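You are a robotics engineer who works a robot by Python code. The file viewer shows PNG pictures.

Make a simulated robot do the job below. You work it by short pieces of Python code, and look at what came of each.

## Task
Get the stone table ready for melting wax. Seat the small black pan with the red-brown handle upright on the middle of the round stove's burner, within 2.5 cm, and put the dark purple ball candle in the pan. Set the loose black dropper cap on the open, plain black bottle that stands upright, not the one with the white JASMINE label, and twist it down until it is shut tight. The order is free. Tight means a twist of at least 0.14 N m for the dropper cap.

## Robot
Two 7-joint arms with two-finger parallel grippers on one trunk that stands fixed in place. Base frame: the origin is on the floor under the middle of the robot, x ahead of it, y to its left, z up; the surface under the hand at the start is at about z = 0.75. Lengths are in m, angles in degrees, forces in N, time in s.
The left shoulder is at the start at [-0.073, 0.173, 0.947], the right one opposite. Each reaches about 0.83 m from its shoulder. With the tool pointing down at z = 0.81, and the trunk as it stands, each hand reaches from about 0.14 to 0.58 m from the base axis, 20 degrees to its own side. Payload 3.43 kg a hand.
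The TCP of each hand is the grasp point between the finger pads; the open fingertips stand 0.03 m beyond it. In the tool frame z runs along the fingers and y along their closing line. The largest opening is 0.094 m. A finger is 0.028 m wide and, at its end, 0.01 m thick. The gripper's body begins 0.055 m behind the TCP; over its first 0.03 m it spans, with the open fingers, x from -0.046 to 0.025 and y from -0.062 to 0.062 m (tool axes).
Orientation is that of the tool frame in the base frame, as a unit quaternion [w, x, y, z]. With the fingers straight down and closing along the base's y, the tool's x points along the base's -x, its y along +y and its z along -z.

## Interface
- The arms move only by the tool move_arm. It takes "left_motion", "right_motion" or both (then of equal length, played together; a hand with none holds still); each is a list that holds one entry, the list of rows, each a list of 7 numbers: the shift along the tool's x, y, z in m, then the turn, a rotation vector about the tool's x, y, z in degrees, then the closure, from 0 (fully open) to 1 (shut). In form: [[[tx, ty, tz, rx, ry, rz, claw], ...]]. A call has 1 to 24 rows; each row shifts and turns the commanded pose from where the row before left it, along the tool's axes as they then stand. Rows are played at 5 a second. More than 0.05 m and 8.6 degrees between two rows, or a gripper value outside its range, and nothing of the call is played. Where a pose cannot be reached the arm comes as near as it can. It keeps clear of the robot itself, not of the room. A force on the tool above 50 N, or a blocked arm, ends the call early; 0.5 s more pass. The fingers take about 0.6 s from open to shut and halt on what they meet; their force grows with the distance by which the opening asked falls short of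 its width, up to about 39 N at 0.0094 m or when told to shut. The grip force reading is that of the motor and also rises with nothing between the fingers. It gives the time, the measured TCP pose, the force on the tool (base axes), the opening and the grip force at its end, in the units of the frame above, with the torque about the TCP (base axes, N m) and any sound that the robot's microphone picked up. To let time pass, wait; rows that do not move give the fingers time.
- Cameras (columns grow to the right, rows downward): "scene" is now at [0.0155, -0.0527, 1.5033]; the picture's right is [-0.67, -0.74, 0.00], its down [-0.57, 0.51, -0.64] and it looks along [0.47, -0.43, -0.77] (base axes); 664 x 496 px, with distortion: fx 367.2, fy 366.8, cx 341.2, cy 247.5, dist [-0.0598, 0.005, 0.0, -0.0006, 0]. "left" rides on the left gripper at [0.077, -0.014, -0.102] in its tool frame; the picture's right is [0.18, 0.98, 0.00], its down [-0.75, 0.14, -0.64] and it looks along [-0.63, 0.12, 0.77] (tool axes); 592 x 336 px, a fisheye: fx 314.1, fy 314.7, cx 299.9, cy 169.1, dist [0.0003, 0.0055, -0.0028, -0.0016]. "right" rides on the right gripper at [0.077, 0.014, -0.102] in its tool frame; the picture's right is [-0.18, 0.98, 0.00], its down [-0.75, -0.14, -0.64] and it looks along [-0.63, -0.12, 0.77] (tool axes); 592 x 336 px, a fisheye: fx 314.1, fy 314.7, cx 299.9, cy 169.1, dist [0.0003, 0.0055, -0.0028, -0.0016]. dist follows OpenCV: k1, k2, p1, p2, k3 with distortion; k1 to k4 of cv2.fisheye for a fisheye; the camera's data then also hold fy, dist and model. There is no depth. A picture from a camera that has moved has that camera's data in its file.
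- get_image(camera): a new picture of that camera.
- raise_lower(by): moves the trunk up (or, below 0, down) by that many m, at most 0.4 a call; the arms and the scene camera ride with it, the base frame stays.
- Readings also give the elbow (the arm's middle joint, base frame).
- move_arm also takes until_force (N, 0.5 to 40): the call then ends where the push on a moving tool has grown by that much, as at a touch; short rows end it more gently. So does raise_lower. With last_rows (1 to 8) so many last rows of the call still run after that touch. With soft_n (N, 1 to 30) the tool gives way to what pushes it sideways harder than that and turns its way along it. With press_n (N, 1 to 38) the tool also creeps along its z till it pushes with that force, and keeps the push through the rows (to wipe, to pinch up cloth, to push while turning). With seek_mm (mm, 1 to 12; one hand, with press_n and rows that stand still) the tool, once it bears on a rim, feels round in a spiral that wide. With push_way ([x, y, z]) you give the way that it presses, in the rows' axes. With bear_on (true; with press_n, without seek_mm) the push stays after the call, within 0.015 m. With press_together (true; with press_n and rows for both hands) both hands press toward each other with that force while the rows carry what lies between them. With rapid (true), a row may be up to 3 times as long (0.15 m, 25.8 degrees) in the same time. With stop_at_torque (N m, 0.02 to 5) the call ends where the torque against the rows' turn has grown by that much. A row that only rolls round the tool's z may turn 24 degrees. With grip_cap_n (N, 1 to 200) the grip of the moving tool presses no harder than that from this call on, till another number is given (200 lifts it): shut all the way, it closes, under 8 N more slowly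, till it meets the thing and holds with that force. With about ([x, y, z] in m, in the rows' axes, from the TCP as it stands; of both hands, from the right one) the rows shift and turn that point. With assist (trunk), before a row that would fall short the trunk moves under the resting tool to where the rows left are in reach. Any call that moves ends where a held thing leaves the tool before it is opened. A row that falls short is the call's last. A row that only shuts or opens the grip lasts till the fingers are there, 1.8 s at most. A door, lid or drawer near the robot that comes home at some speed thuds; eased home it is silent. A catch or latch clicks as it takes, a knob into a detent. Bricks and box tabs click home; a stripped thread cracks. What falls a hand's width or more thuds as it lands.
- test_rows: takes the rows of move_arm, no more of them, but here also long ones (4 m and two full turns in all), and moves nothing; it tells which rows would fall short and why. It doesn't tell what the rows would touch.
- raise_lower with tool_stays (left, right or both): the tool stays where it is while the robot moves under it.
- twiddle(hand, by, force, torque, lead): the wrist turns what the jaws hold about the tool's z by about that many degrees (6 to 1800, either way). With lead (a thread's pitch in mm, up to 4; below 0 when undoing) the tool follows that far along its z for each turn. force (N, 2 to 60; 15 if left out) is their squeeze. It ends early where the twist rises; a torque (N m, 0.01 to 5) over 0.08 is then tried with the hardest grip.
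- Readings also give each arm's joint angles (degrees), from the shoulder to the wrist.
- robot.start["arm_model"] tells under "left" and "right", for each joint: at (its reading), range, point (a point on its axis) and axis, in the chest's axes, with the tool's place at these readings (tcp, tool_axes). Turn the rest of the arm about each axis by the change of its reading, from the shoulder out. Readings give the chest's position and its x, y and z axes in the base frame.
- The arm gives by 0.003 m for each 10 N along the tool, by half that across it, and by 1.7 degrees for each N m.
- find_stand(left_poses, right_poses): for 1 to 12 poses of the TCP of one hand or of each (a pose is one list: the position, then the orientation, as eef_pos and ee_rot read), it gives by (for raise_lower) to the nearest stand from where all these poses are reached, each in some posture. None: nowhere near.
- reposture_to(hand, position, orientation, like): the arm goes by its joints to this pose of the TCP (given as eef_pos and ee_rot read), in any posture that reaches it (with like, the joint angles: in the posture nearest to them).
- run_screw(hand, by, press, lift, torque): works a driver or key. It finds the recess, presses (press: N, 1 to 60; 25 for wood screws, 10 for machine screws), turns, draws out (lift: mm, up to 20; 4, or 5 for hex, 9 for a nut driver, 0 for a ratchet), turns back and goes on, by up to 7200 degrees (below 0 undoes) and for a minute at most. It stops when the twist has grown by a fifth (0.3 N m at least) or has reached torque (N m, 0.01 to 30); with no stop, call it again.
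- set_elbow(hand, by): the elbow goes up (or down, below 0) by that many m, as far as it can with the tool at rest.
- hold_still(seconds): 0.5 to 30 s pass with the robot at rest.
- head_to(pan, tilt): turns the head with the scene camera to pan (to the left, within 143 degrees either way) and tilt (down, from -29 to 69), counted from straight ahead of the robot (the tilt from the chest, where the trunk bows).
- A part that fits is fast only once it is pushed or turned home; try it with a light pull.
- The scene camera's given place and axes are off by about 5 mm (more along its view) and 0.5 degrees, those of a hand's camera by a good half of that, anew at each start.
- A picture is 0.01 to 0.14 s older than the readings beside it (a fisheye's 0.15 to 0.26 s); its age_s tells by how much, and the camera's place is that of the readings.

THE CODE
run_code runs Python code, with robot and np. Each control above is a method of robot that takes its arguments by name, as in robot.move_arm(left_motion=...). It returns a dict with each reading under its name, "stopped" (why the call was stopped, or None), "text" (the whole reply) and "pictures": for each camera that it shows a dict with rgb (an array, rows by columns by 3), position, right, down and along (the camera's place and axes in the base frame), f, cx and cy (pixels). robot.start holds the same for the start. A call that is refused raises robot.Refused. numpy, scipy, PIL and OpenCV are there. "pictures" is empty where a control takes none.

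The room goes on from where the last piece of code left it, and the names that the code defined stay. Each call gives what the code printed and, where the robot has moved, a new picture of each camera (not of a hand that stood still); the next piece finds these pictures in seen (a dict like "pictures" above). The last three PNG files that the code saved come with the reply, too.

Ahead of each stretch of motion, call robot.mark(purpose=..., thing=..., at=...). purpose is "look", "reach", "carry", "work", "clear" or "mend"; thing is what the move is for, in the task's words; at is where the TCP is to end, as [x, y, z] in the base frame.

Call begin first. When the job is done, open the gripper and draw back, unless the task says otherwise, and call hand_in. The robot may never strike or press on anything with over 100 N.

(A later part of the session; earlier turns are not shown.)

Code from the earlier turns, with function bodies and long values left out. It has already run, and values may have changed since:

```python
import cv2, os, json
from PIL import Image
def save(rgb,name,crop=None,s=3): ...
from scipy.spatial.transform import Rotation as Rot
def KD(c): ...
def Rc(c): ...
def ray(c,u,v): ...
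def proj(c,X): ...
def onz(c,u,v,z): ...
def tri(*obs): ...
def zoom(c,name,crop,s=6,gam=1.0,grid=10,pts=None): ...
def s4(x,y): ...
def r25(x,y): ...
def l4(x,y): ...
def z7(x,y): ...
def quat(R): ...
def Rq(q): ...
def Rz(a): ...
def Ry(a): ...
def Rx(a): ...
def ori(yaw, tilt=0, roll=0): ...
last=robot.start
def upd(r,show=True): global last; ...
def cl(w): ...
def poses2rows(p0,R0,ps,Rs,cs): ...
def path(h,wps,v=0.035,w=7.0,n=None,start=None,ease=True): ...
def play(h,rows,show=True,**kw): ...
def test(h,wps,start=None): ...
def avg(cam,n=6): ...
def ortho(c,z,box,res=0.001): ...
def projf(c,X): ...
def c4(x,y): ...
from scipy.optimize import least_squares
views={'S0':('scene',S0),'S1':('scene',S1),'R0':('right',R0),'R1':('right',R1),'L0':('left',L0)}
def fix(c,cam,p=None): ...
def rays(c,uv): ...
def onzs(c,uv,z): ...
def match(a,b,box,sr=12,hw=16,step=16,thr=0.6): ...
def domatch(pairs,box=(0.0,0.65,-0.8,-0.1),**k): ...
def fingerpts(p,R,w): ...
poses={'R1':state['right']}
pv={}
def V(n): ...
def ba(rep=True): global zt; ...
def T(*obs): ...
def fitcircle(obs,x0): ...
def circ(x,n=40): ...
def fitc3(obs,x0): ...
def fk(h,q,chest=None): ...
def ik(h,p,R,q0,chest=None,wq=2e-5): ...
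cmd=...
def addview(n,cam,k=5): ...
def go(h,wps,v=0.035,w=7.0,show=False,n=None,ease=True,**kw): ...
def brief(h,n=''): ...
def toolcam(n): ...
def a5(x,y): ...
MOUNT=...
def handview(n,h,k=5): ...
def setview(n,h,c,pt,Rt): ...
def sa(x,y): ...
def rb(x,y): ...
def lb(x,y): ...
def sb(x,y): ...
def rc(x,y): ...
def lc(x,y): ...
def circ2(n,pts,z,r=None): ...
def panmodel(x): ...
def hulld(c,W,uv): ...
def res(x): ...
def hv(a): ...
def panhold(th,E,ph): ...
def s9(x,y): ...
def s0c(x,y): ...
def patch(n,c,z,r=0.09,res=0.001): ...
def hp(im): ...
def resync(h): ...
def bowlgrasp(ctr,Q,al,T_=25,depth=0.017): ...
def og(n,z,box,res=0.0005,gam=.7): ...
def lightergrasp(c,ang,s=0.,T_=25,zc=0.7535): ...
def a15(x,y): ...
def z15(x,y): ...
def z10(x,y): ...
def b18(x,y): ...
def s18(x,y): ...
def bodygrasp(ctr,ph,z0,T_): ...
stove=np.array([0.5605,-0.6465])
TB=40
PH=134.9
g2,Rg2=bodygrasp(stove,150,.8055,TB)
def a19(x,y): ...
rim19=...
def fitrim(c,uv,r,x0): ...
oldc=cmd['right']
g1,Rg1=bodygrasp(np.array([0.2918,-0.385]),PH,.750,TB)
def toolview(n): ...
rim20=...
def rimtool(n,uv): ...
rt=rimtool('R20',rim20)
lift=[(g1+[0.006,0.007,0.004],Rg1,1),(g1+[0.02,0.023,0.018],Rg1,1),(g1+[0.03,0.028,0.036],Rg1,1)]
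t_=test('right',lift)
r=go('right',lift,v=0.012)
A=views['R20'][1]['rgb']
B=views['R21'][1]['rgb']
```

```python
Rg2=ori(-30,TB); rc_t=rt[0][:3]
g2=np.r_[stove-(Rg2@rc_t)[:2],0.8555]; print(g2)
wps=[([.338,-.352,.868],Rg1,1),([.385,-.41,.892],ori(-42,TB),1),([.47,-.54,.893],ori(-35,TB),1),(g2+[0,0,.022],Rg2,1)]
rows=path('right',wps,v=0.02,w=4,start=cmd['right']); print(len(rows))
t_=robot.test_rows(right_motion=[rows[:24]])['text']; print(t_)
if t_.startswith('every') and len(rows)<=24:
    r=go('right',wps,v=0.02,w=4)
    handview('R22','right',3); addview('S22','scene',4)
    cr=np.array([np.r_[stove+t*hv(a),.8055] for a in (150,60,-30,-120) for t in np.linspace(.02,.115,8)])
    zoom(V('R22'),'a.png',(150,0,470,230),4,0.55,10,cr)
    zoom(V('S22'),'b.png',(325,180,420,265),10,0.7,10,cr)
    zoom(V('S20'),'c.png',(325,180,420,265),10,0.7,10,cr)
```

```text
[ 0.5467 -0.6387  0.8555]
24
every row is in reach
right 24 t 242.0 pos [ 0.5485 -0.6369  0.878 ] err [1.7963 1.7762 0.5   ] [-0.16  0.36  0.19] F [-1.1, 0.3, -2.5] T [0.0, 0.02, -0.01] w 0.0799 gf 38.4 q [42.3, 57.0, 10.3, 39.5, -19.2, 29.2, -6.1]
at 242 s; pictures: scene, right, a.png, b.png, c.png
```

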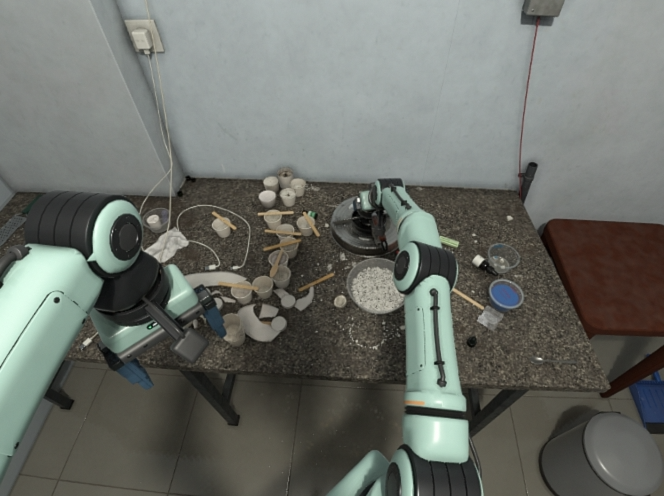

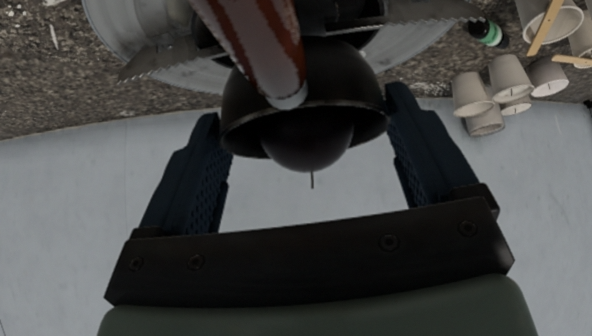

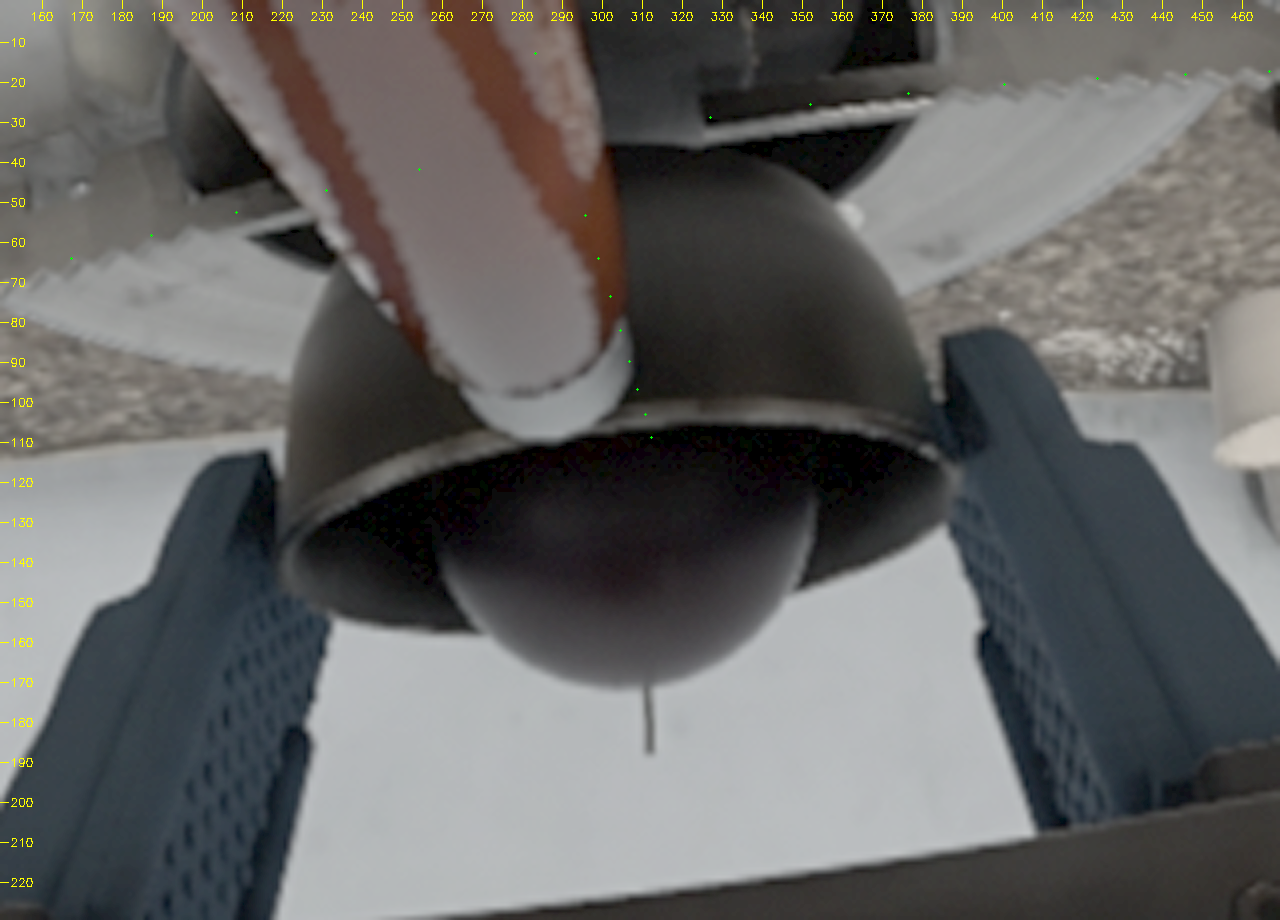

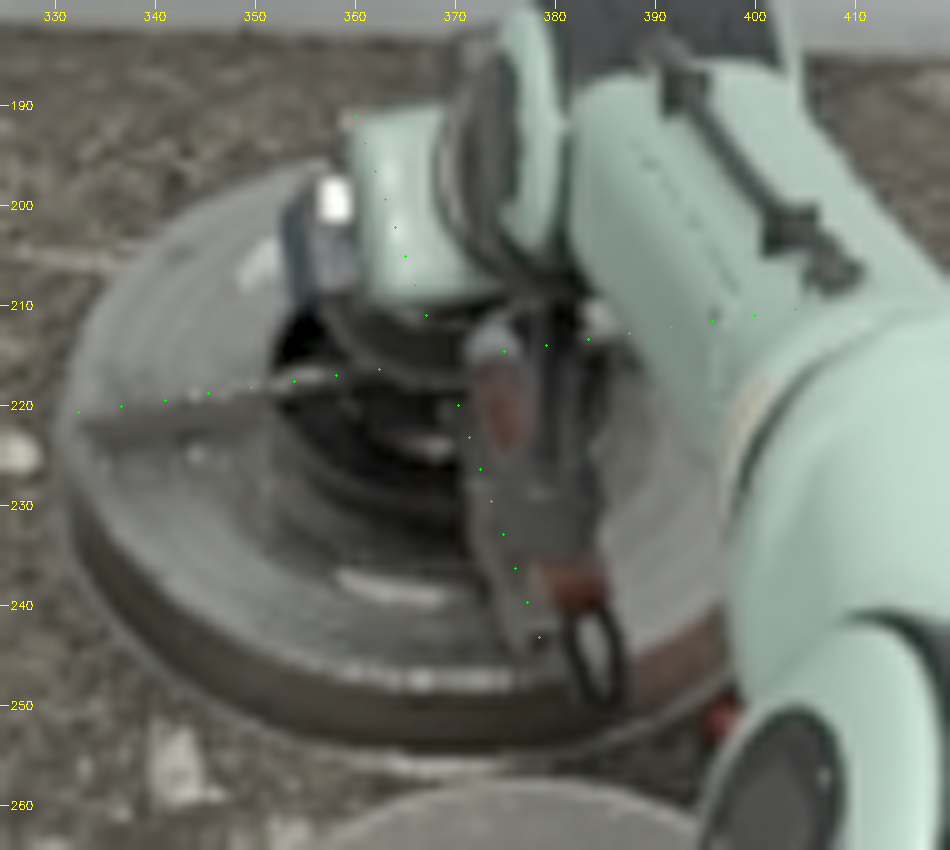

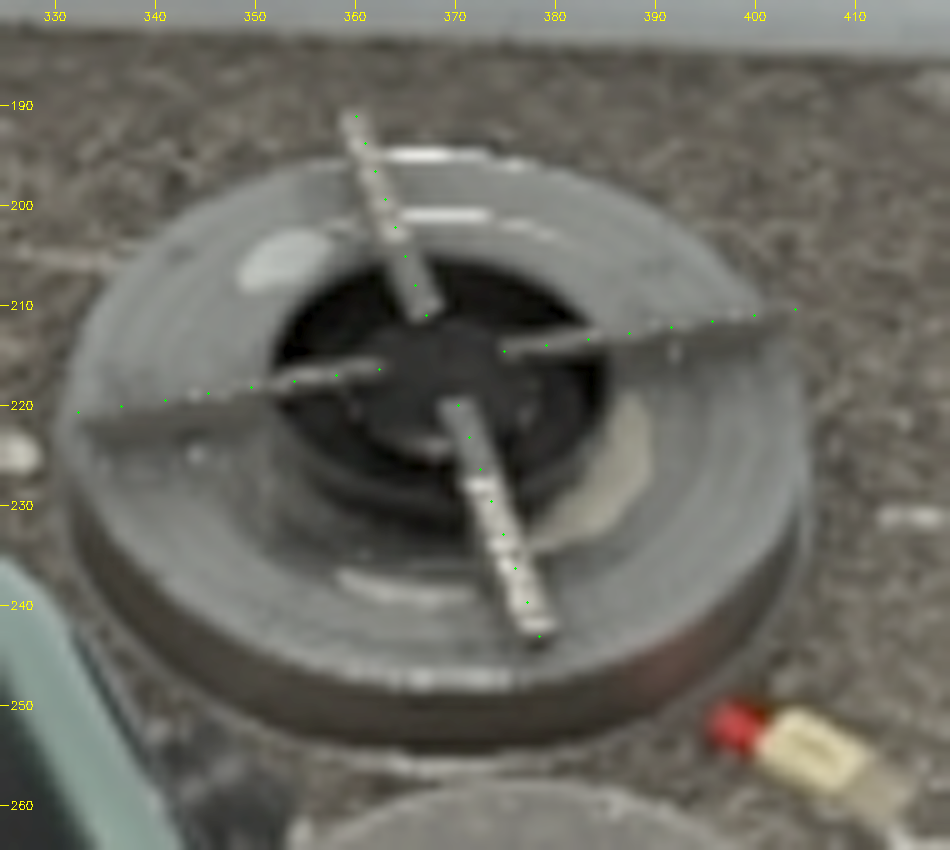

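```python
tgt=g2+[-0.0005,-0.0015,-0.004]
r=go('right',[(g2+[-0.0005,-0.0015,0.006],Rg2,1),(tgt,Rg2,1)],v=0.004,until_force=4)
print(r['stopped'])
```

```text
STOPPED stopped in row 9 (right hand): the force on the tool changed by as much as was asked; the commanded pose now lies on the row's line, as far along as the tool got
right 9 t 244.8 pos [ 0.5467 -0.6398  0.856 ] err [0. 0. 0.] [0. 0. 0.] F [-0.2, 0.2, 0.2] T [0.05, -0.06, -0.01] w 0.0799 gf 38.5 q [43.0, 59.3, 10.5, 38.9, -18.9, 27.3, -6.8]
stopped in row 9 (right hand): the force on the tool changed by as much as was asked; the commanded pose now lies on the row's line, as far along as the tool got
at 245 s; pictures: scene, right
```

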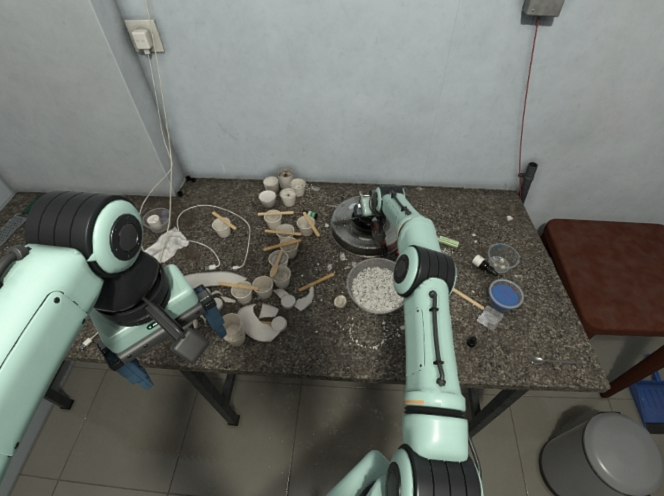

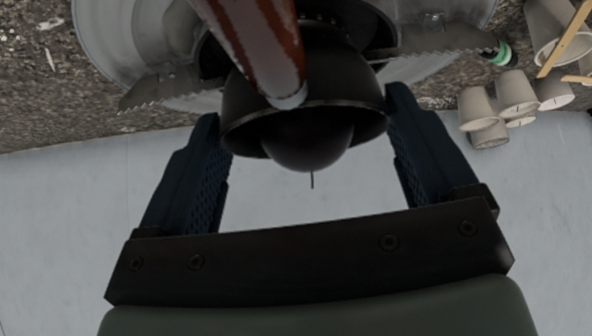

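```python
cmd['right']=(np.array([0.5462,-0.6402,0.856]),Rg2)
robot.mark(purpose='clear',thing='small black pan',at=[0.51,-0.62,0.91])
r=play('right',[[0,0,0,0,0,0,0]],show=False); brief('right')
zoom(V('R9'),'a.png',(25,150,205,245),7,0.5,10)
zoom(V('R10'),'b.png',(20,50,180,135),8,0.5,10)
zoom(V('S20'),'c.png',(410,285,490,360),12,0.5,5)
```

```text
right  t 245.4 pos [ 0.5471 -0.6386  0.8565] err [0.9 1.6 0.5] [-0.19  0.1   0.08] F [0.5, 0.2, 0.0] T [-0.02, 0.02, 0.0] w 0.0936 gf 0.0 q [42.9, 59.3, 10.4, 39.0, -19.0, 27.2, -6.6]
at 245 s; pictures: scene, right, a.png, b.png, c.png
```

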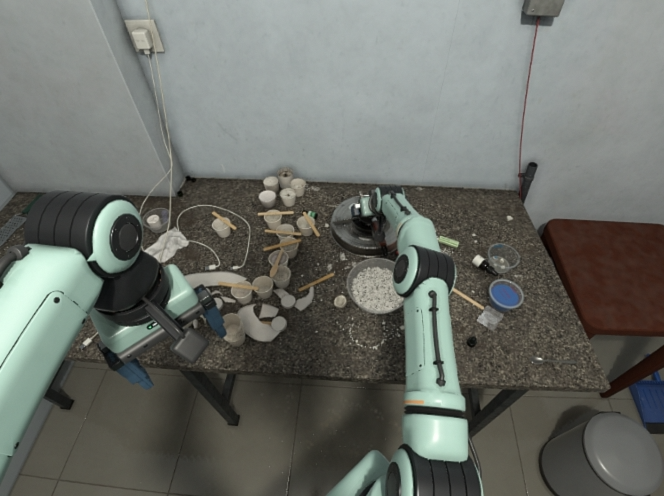

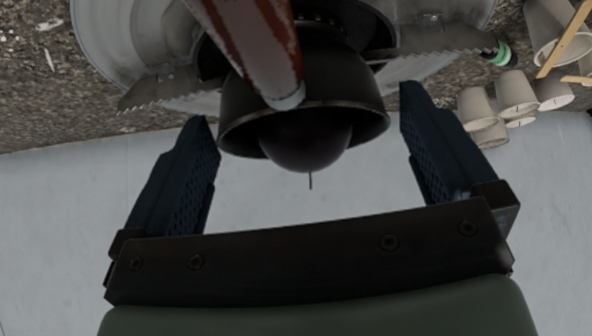

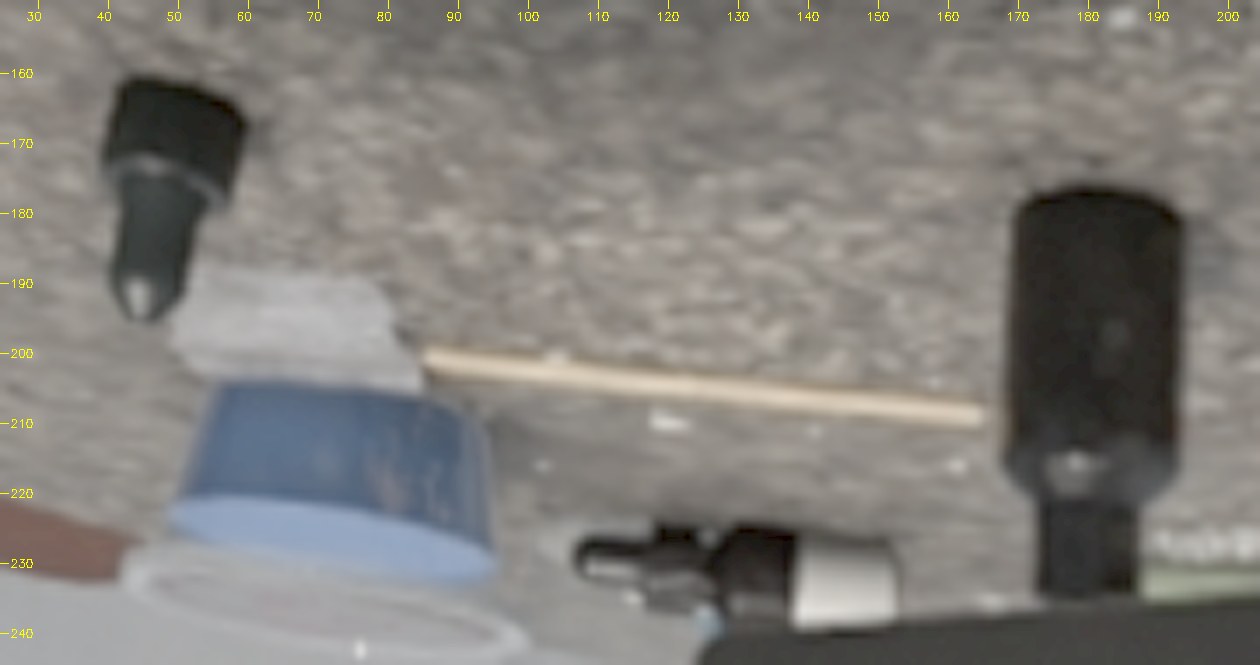

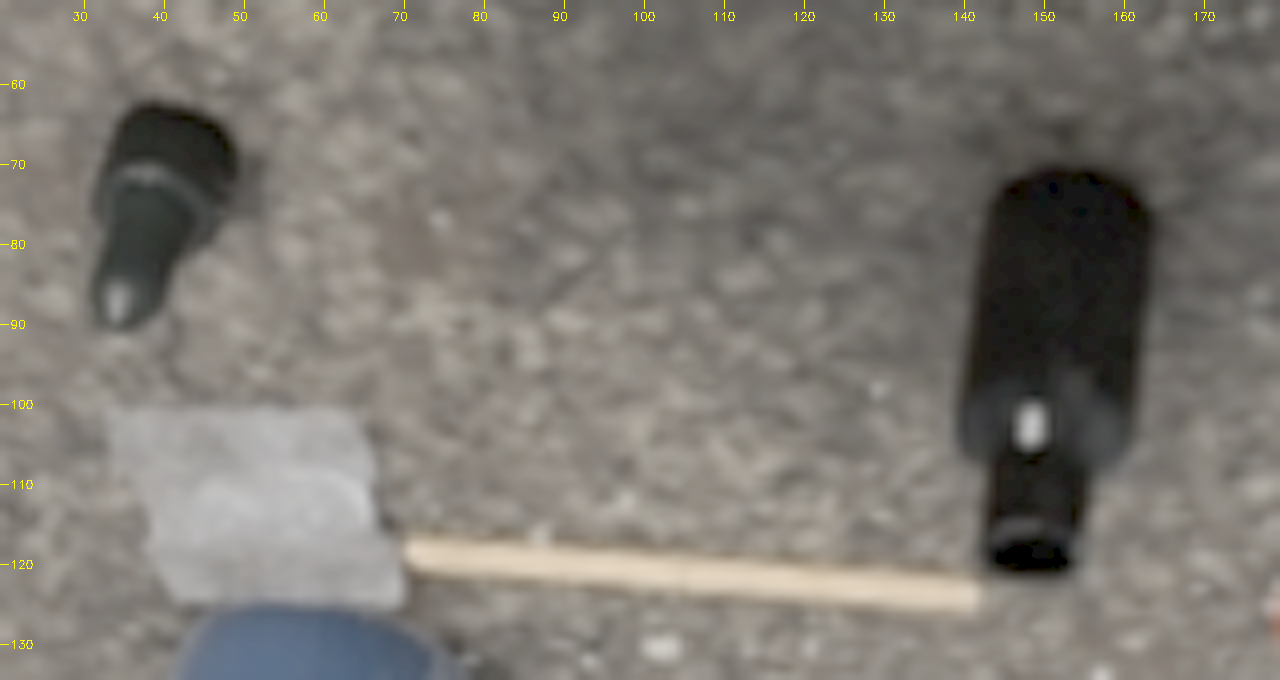

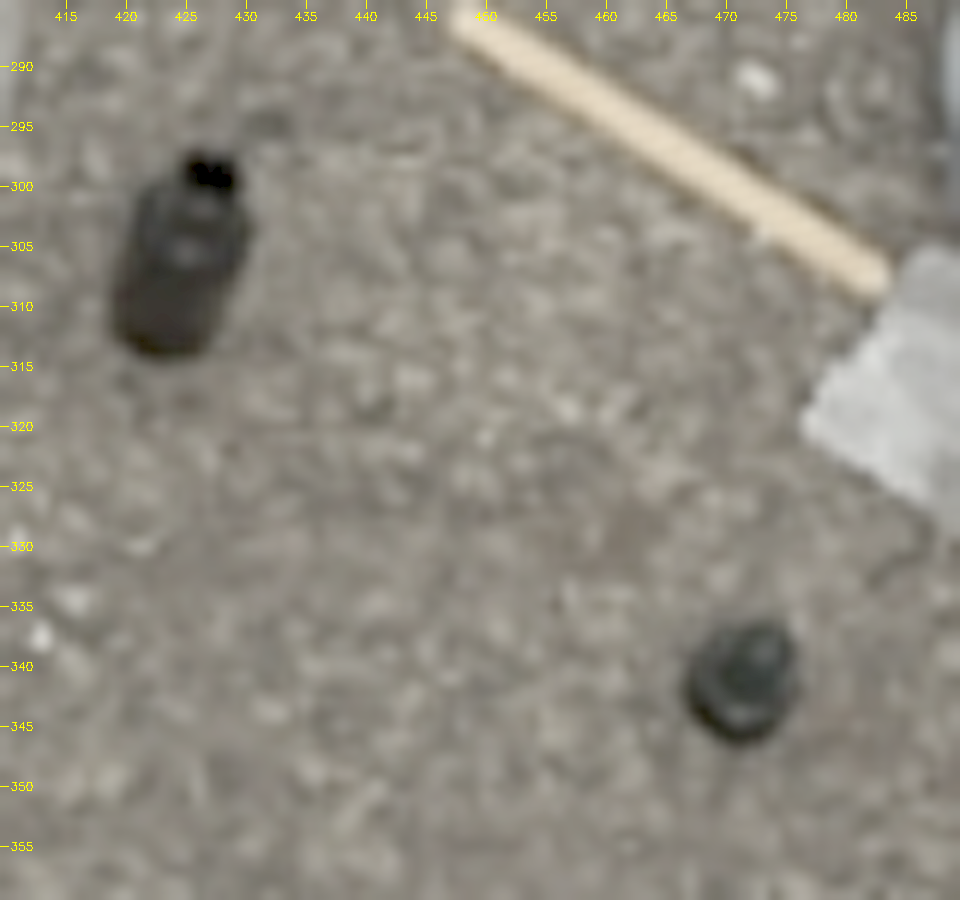

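```python
def rings(xy,prof,n=32,z0=0.75):
    a=np.linspace(0,2*np.pi,n,endpoint=False)
    return [np.stack([xy[0]+r*np.cos(a),xy[1]+r*np.sin(a),0*a+z0+h],1) for r,h in prof]
def silmask(c,xy,prof,crop,s=6,z0=0.75):
    x0,y0,x1,y1=crop; m=np.zeros(((y1-y0)*s,(x1-x0)*s),np.uint8)
    rs=[projf(c,W) for W in rings(xy,prof,z0=z0)]
    for a,b in zip(rs[:-1],rs[1:]):
        h=cv2.convexHull(((np.vstack([a,b])-[x0,y0]+.5)*s-.5).astype(np.float32))
        cv2.fillConvexPoly(m,np.round(h*16).astype(np.int32),255,cv2.LINE_AA,4)
    return cv2.GaussianBlur(cv2.resize(m.astype(np.float32)/255,(x1-x0,y1-y0),interpolation=cv2.INTER_AREA),(0,0),.7)
def obsmask(n,crop):
    x0,y0,x1,y1=crop; g=views[n][1]['rgb'][y0:y1,x0:x1].astype(np.float32).mean(2)
    bg=np.median(np.r_[g[0],g[-1],g[:,0],g[:,-1]]); fg=np.percentile(g,8)
    return np.clip((0.82*bg-g)/(0.82*bg-(fg+.3*(bg-fg))),0,1)
def autocrop(n,xy,prof,m=5):
    uv=projf(V(n),np.vstack(rings(xy,prof))); H,W=views[n][1]['rgb'].shape[:2]
    return (int(max(0,uv[:,0].min()-m)),int(max(0,uv[:,1].min()-m)),int(min(W,uv[:,0].max()+m+1)),int(min(H,uv[:,1].max()+m+1)))
capprof=lambda q:[(q[0],0),(q[0],q[1]),(q[2],q[1]+.0005),(q[2]*.85,q[3]-.005),(q[2]*.6,q[3]-.0015),(q[2]*.2,q[3])]
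botprof=lambda q:[(q[0],0),(q[0],q[1]),(q[0]*.85,q[1]+.004),(q[2],q[1]+.007),(q[2],q[3])]
def fitsil(ns,xy,q,pf,fixq=False,off=0.0015):
    crops={n:autocrop(n,xy,pf(q)) for n in ns}; obs={n:obsmask(n,crops[n]) for n in ns}; C={n:V(n) for n in ns}
    def res(x):
        x=x/1000; o=[]; qq=q if fixq else x[2:6]
        for i,n in enumerate(ns):
            c=dict(C[n]); d=x[6+2*i:8+2*i]; c['position']=c['position']+c['right']*d[0]+c['down']*d[1]
            o+=[(silmask(c,x[:2],pf(qq),crops[n])-obs[n]).ravel(),d/off*.7]
        return np.concatenate(o)
    def jac(x):
        J=[]
        for k in range(len(x)):
            e=np.zeros(len(x)); e[k]=.3; J.append((res(x+e)-res(x-e))/.6)
        return np.array(J).T
    s=least_squares(res,np.r_[xy,q,np.zeros(2*len(ns))]*1000,jac=jac,loss='soft_l1',f_scale=.3,max_nfev=25); print('offs',s.x[6:].round(1))
    ims=[]
    for i,n in enumerate(ns):
        c=dict(C[n]); d=s.x[6+2*i:8+2*i]/1000; c['position']=c['position']+c['right']*d[0]+c['down']*d[1]
        m=silmask(c,s.x[:2]/1000,pf(q if fixq else s.x[2:6]/1000),crops[n]); im=(np.dstack([m,obs[n],obs[n]])*255).astype(np.uint8)
        ims.append(cv2.resize(im,(int(300*im.shape[1]/im.shape[0]),300),interpolation=cv2.INTER_NEAREST))
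    return s.x[:2]/1000,s.x[2:6]/1000,np.hstack(ims)
capxy,capq,im1=fitsil(['R9','R10','S20','S5'],[.098,-.562],[.011,.014,.0068,.037],capprof); print('cap',capxy,capq)
botxy,botq,im2=fitsil(['R10','R21','S20','S5'],[.2415,-.544],[.014,.045,.008,.066],botprof); print('bottle',botxy,botq)
Image.fromarray(im1).save('a.png');Image.fromarray(im2).save('b.png')
```

```text
offs [-0.1  0.3 -0.3 -0.  -0.4 -0.3  0.1 -0.2]
cap [ 0.0987 -0.5655] [0.0116 0.0114 0.0071 0.0315]
offs [ 0.6  2.8 -1.4 -1.2  0.1 -0.6  0.4 -0.9]
bottle [ 0.2424 -0.5467] [0.0137 0.0381 0.0078 0.06  ]
at 245 s; pictures: a.png, b.png
```

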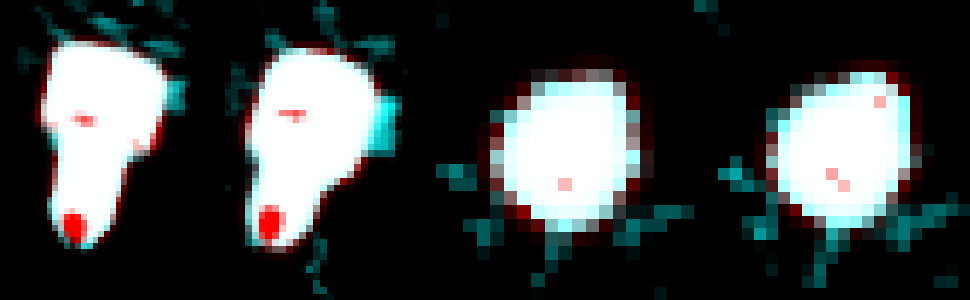

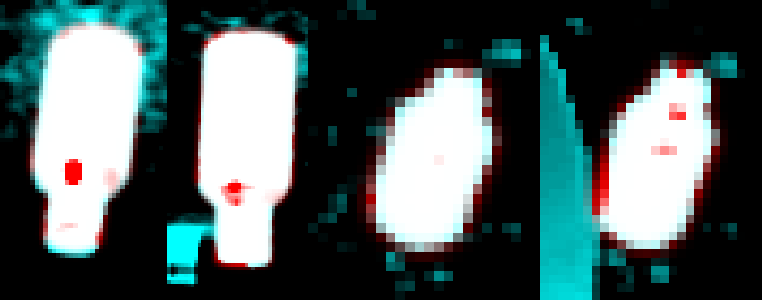

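```python
p,R=cmd['right']
YC=15
wps=[(p+[-0.028,0.016,0.045],R,0),([0.42,-0.59,0.925],ori(-22,28),cl(.08)),([0.24,-0.56,0.90],ori(0,8),cl(.055)),([capxy[0],capxy[1],0.825],ori(YC),cl(.042))]
rows=path('right',wps,v=0.034,w=6,start=cmd['right']); print(len(rows))
t_=robot.test_rows(right_motion=[rows])['text']; print(t_)
print(test('right',wps+[([*capxy,.782],ori(YC)),([*capxy,.85],ori(YC)),([*botxy,.865],ori(30)),([*botxy,.845],ori(105)),([*botxy,.835],ori(0)),([*botxy,.835],ori(-100)),([*botxy,.835],ori(-200))]))
if t_.startswith('every'):
    robot.mark(purpose='reach',thing='loose black dropper cap',at=[capxy[0],capxy[1],0.782])
    r=go('right',wps,v=0.034,w=6)
    handview('R23','right',4); addview('S23','scene',5)
    domatch([('R23','S5'),('R23','R9'),('R23','R10'),('R23','S20')],box=(-0.05,0.4,-0.8,-0.35),sr=6,thr=.55); ba(False)
    zoom(V('R23'),'a.png',(230,20,380,150),8,0.5,10,np.vstack(rings(capxy,capprof(capq))[:2]))
    zoom(V('S23'),'b.png',(325,180,440,320),7,0.7,10)
```

```text
19
every row is in reach
every row is in reach
right 19 t 250.0 pos [ 0.0959 -0.5656  0.8265] err [-2.8113 -0.1008  1.5   ] [-0.26  0.2   0.17] F [-0.2, 0.6, 0.0] T [0.02, -0.01, -0.04] w 0.0422 gf 0.1 q [87.4, 21.7, 19.0, 110.6, -19.4, 29.5, -71.5]
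R23 S5 74; R23 R9 49; R23 R10 49; R23 S20 92; 
{'scene': array([-0.0055, -0.004 , -0.0062, -0.0008, -0.0021, -0.0063]), 'right': array([-0.0012, -0.0007, -0.0012,  0.0025, -0.0016, -0.0018]), 'left': array([-0.0013,  0.0003,  0.0016, -0.0003, -0.0007, -0.0021])} 0.749440564397054 [ 0.0009 -0.0006]
{'R0': array([ 0.0012,  0.0008,  0.0004,  0.0011, -0.0017,  0.0024]), 'R1': array([-0.0004,  0.0008,  0.0012,  0.0055, -0.0005, -0.0027]), 'L0': array([-0.0001,  0.    ,  0.0002, -0.0001, -0.0002, -0.0007]), 'R2': array([-0.0011, -0.0002,  0.0002,  0.0027, -0.0006,  0.0008]), 'R3': array([-0.0006,  0.    , -0.0011,  0.0009,  0.0016, -0.0051]), 'R4': array([-0.0001,  0.0004,  0.0006,  0.0012, -0.0027, -0.0005]), 'R5': array([ 0., -0., -0., -0.,  0., -0.]), 'R6': array([ 0.,  0., -0.,  0.,  0., -0.]), 'L6': array([ 0., -0., -0., -0., -0., -0.]), 'R7': array([ 0.0002,  0.0002, -0.0014, -0.0044,  0.001 , -0.0003]), 'L7': array([ 0.,  0.,  0., -0., -0., -0.]), 'R8': array([ 0.    , -0.0008, -0.0008,  0.0017, -0.0021,  0.0035]), 'R9': array([-0.0002, -0.0005, -0.0002, -0.0003,  0.0001, -0.0002]), 'R10': array([ 0.0008, -0.0003,  0.0009, -0.0037, -0.0005,  0.0012]), 'R11': array([ 0.0008,  0.0004, -0.    , -0.0059,  0.0015,  0.0038]), 'R12': array([ 0.,  0.,  0.,  0., -0.,  0.]), 'R13': array([ 0.,  0., -0.,  0., -0., -0.]), 'R14': array([-0.0007, -0.0004, -0.0005,  0.0005,  0.0024, -0.0017]), 'R15': array([-0.0004, -0.0008, -0.0004, -0.0036,  0.0031, -0.0019]), 'R16': array([-0.,  0.,  0., -0., -0.,  0.]), 'R17': array([ 0., -0., -0., -0.,  0.,  0.]), 'R18': array([-0., -0., -0., -0.,  0.,  0.]), 'R19': array([ 0.0001,  0.001 ,  0.0027, -0.0004, -0.0051,  0.0029]), 'R20': array([ 0., -0.,  0., -0.,  0., -0.]), 'R21': array([ 0.,  0.,  0., -0., -0.,  0.]), 'R22': array([-0., -0.,  0.,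 -0., -0., -0.]), 'R23': array([-0.0005,  0.0002, -0.0009,  0.0031,  0.0006, -0.0032])}
at 250 s; pictures: scene, right, a.png, b.png
```

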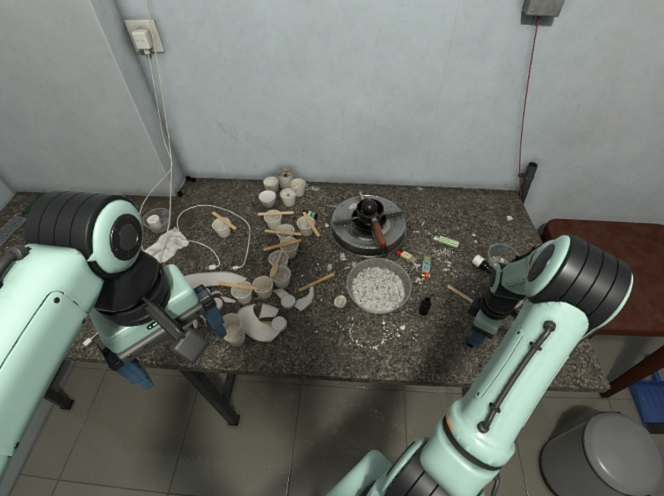

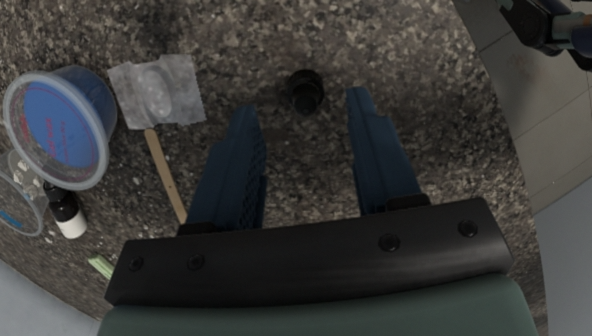

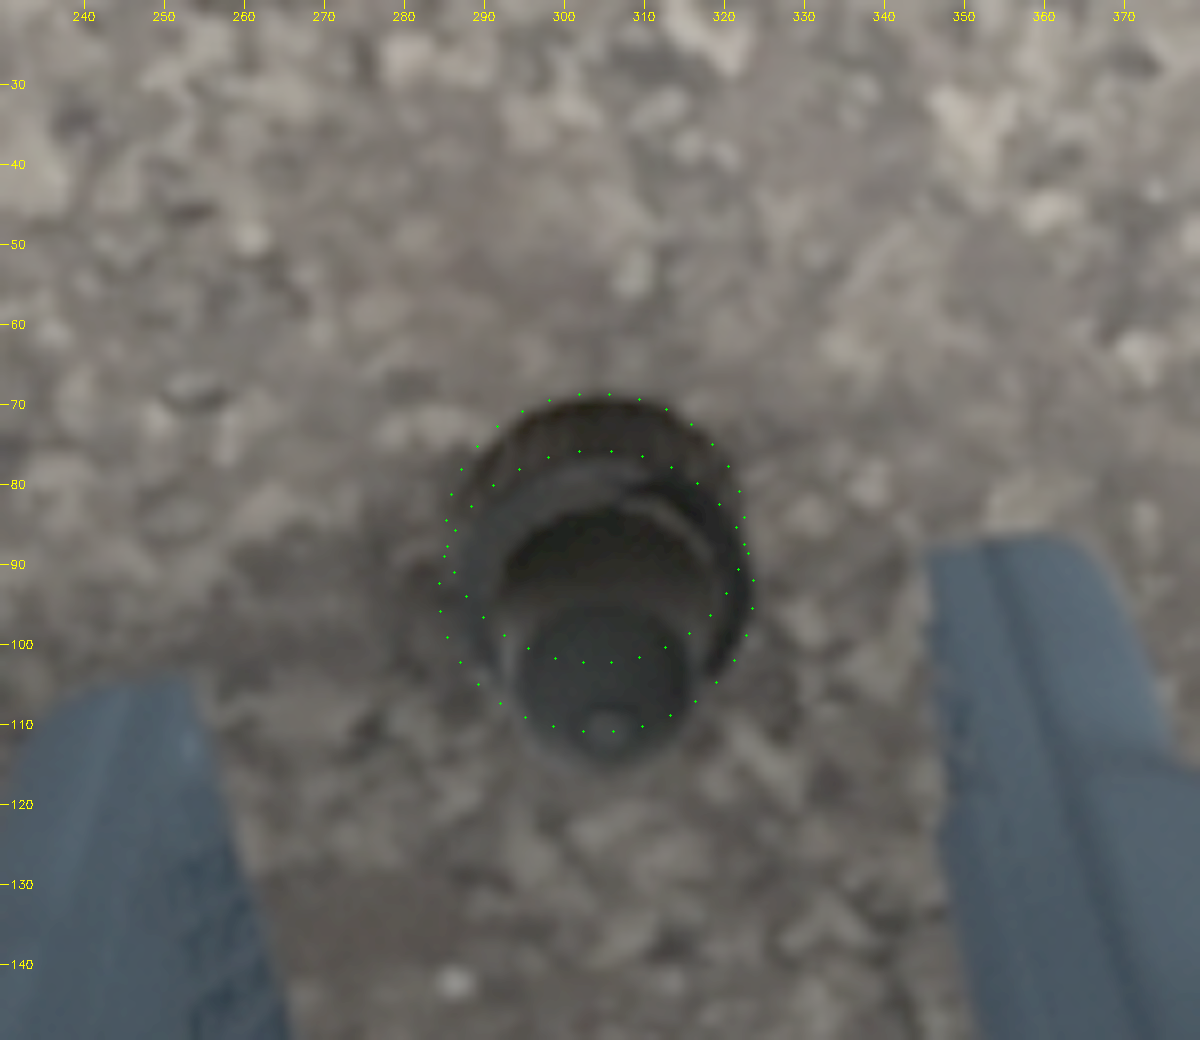

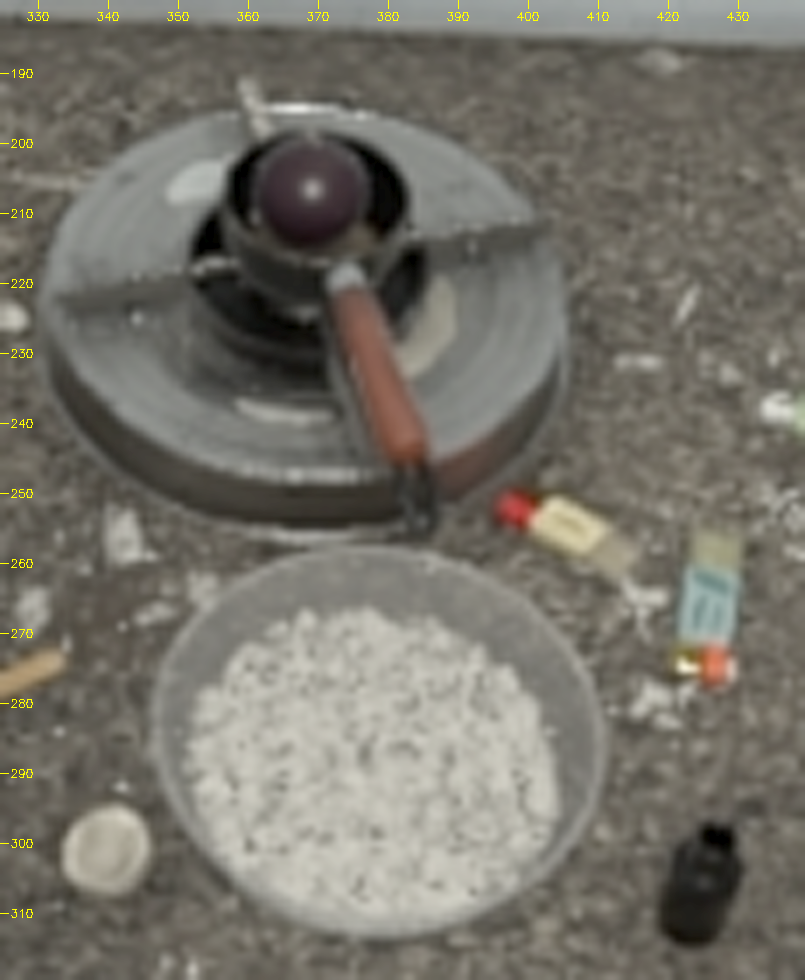

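```python
box=(0.28,0.46,-0.74,-0.58)
Image.fromarray(np.hstack([og('S5',.76,box,.00033),og('R0',.76,box,.00033),og('S23',.76,box,.00033)])).save('a.png')
def truetool(n):
    h=views[n][0]; c=V(n); tv=toolview(n); R=Rc(c)@Rc(tv).T; return c['position']-R@tv['position'],R
tp,tR=truetool('R23'); print(tp,cmd['right'][0],Rot.from_matrix(tR@cmd['right'][1].T).as_rotvec(degrees=True))
def a23(x,y): return (230+x/8-.5,20+y/8-.5)
top=np.array([a23(*p) for p in [(455,570),(480,510),(540,470),(610,458),(680,478),(735,530),(752,590),(740,650),(715,680),(470,650)]])
for z in (.7605,.7615,.7625):
    X=onzs(V('R23'),top,z); s=least_squares(lambda x:np.hypot(X[:,0]-x[0],X[:,1]-x[1])-x[2],[.1,-.565,.011]); print(z,s.x,tR.T@(np.r_[s.x[:2],z]-tp))
bot=np.array([a23(*p) for p in [(480,455),(530,412),(605,397),(670,412),(725,465)]])
X=onzs(V('R23'),bot,.7497); s=least_squares(lambda x:np.hypot(X[:,0]-x[0],X[:,1]-x[1])-.0111,[.1,-.565]); print(s.x,tR.T@(np.r_[s.x[:2],.7497]-tp))
```

```text
[ 0.0965 -0.566   0.8263] [ 0.0987 -0.5655  0.825 ] [-0.2417  0.267   0.2564]
0.7605 [ 0.0991 -0.565   0.0111] [-0.0031  0.0005  0.0658]
0.7615 [ 0.0986 -0.5651  0.011 ] [-0.0026  0.0006  0.0648]
0.7625 [ 0.0981 -0.5651  0.011 ] [-0.0021  0.0006  0.0638]
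[ 0.0986 -0.5653] [-0.0026  0.0004  0.0766]
at 250 s; pictures: a.png
```

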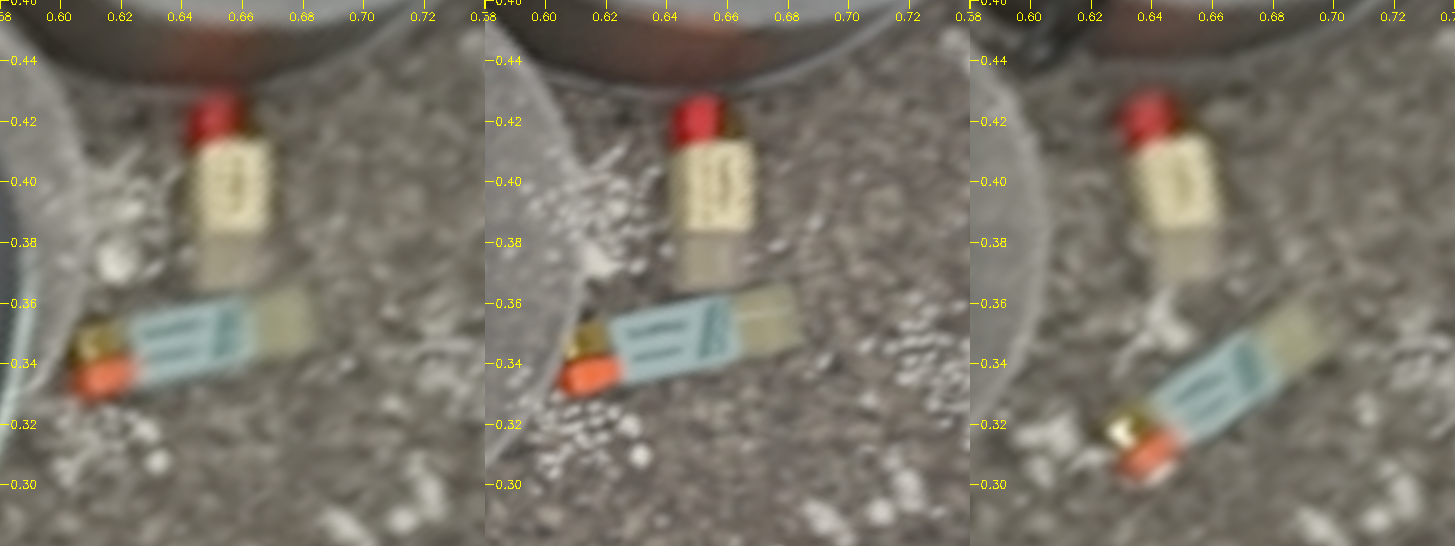

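```python
p,R=cmd['right']
gc=p+tR@np.array([-0.0026,0.0005,0.0455])
print(gc)
r=go('right',[(gc+[0,0,0.018],R,cl(.036)),(gc,R,cl(.034))],v=0.01,until_force=4)
print(r['stopped'])
handview('R24','right',3)
tv=toolview('R24')
zoom(tv,'a.png',(240,60,370,180),9,0.5,10,np.vstack([np.c_[W[:,:2],0.0311-(W[:,2]-.75)] for W in rings([0,0],[(.011,0),(.011,.0118)])]))
```

```text
[ 0.1009 -0.5645  0.7795]
right 7 t 252.7 pos [ 0.1012 -0.5652  0.7815] err [ 0.3235 -0.6749  2.0151] [-0.14  0.21  0.29] F [0.2, 0.9, 1.3] T [0.05, -0.02, 0.0] w 0.0342 gf 0.0 q [83.5, 28.5, 15.1, 109.1, -23.3, 24.3, -67.8]
None
at 253 s; pictures: scene, right, a.png
```

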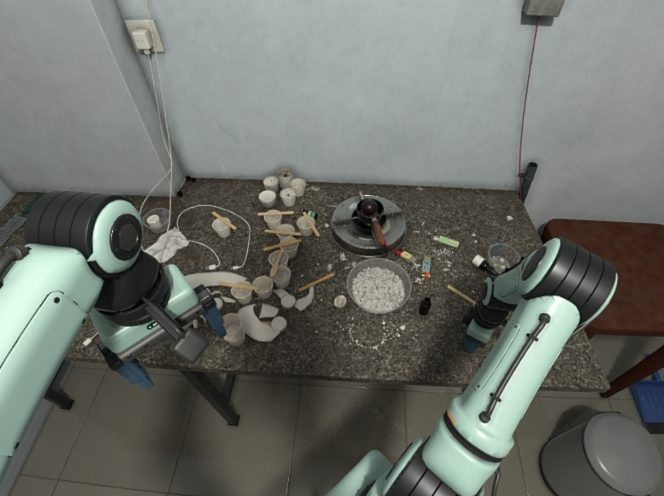

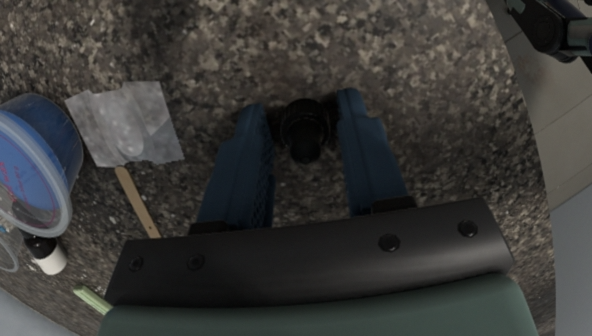

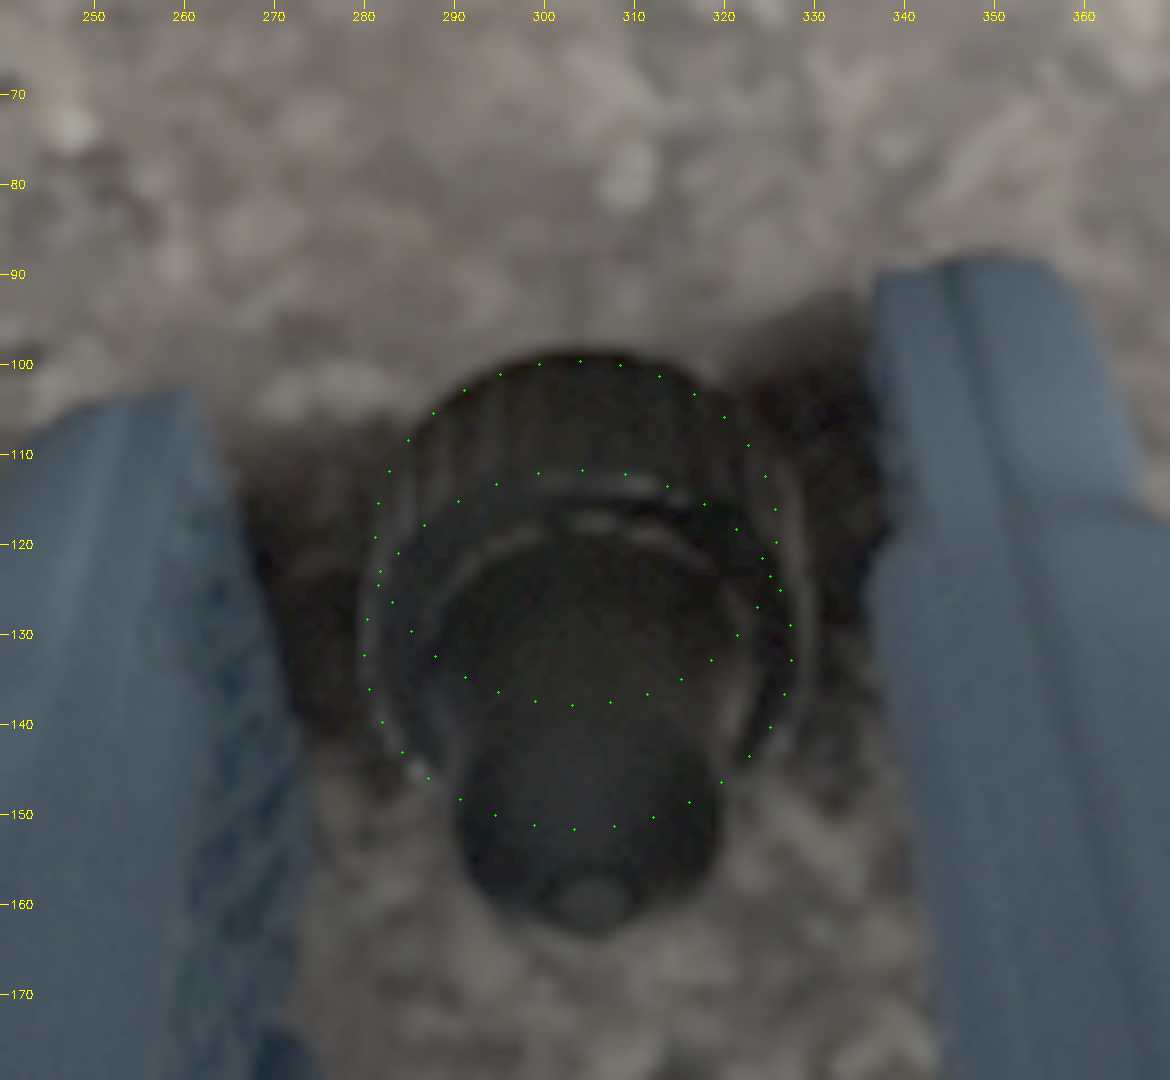

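```python
r=play('right',[[0,0,0,0,0,0,1]],show=False,grip_cap_n=200); brief('right')
handview('R25','right',3)
if 0.017<last['right_grip_width']<0.026:
    robot.mark(purpose='carry',thing='dropper cap, onto the open black bottle',at=[botxy[0],botxy[1],0.835])
    r=go('right',[(gc+[0.005,0.001,0.045],ori(17),1),([0.17,-0.556,0.868],ori(22),1),([botxy[0],botxy[1],0.868],ori(30),1)],v=0.026,w=6)
    handview('R26','right',5); addview('S26','scene',4)
    A=views['R25'][1]['rgb'];B=views['R26'][1]['rgb']
    save((255*(np.hstack([A[30:190,240:370],B[30:190,240:370]])/255.)**.5).astype(np.uint8),'a.png',None,6)
```

```text
right  t 253.3 pos [ 0.1013 -0.5652  0.7815] err [ 0.4235 -0.6749  2.0151] [-0.14  0.21  0.29] F [-0.4, -0.8, 0.3] T [0.02, -0.01, 0.0] w 0.0214 gf 39.2 q [83.6, 28.4, 15.1, 109.1, -23.3, 24.3, -67.8]
right 10 t 255.7 pos [ 0.2413 -0.5478  0.8706] err [-1.1221 -1.1428  2.6   ] [-0.25  0.05  0.38] F [-0.6, -0.2, -0.2] T [0.0, 0.0, 0.0] w 0.0214 gf 38.5 q [71.0, 23.8, 24.7, 98.6, -28.2, 44.3, -63.0]
at 256 s; pictures: scene, right, a.png
```

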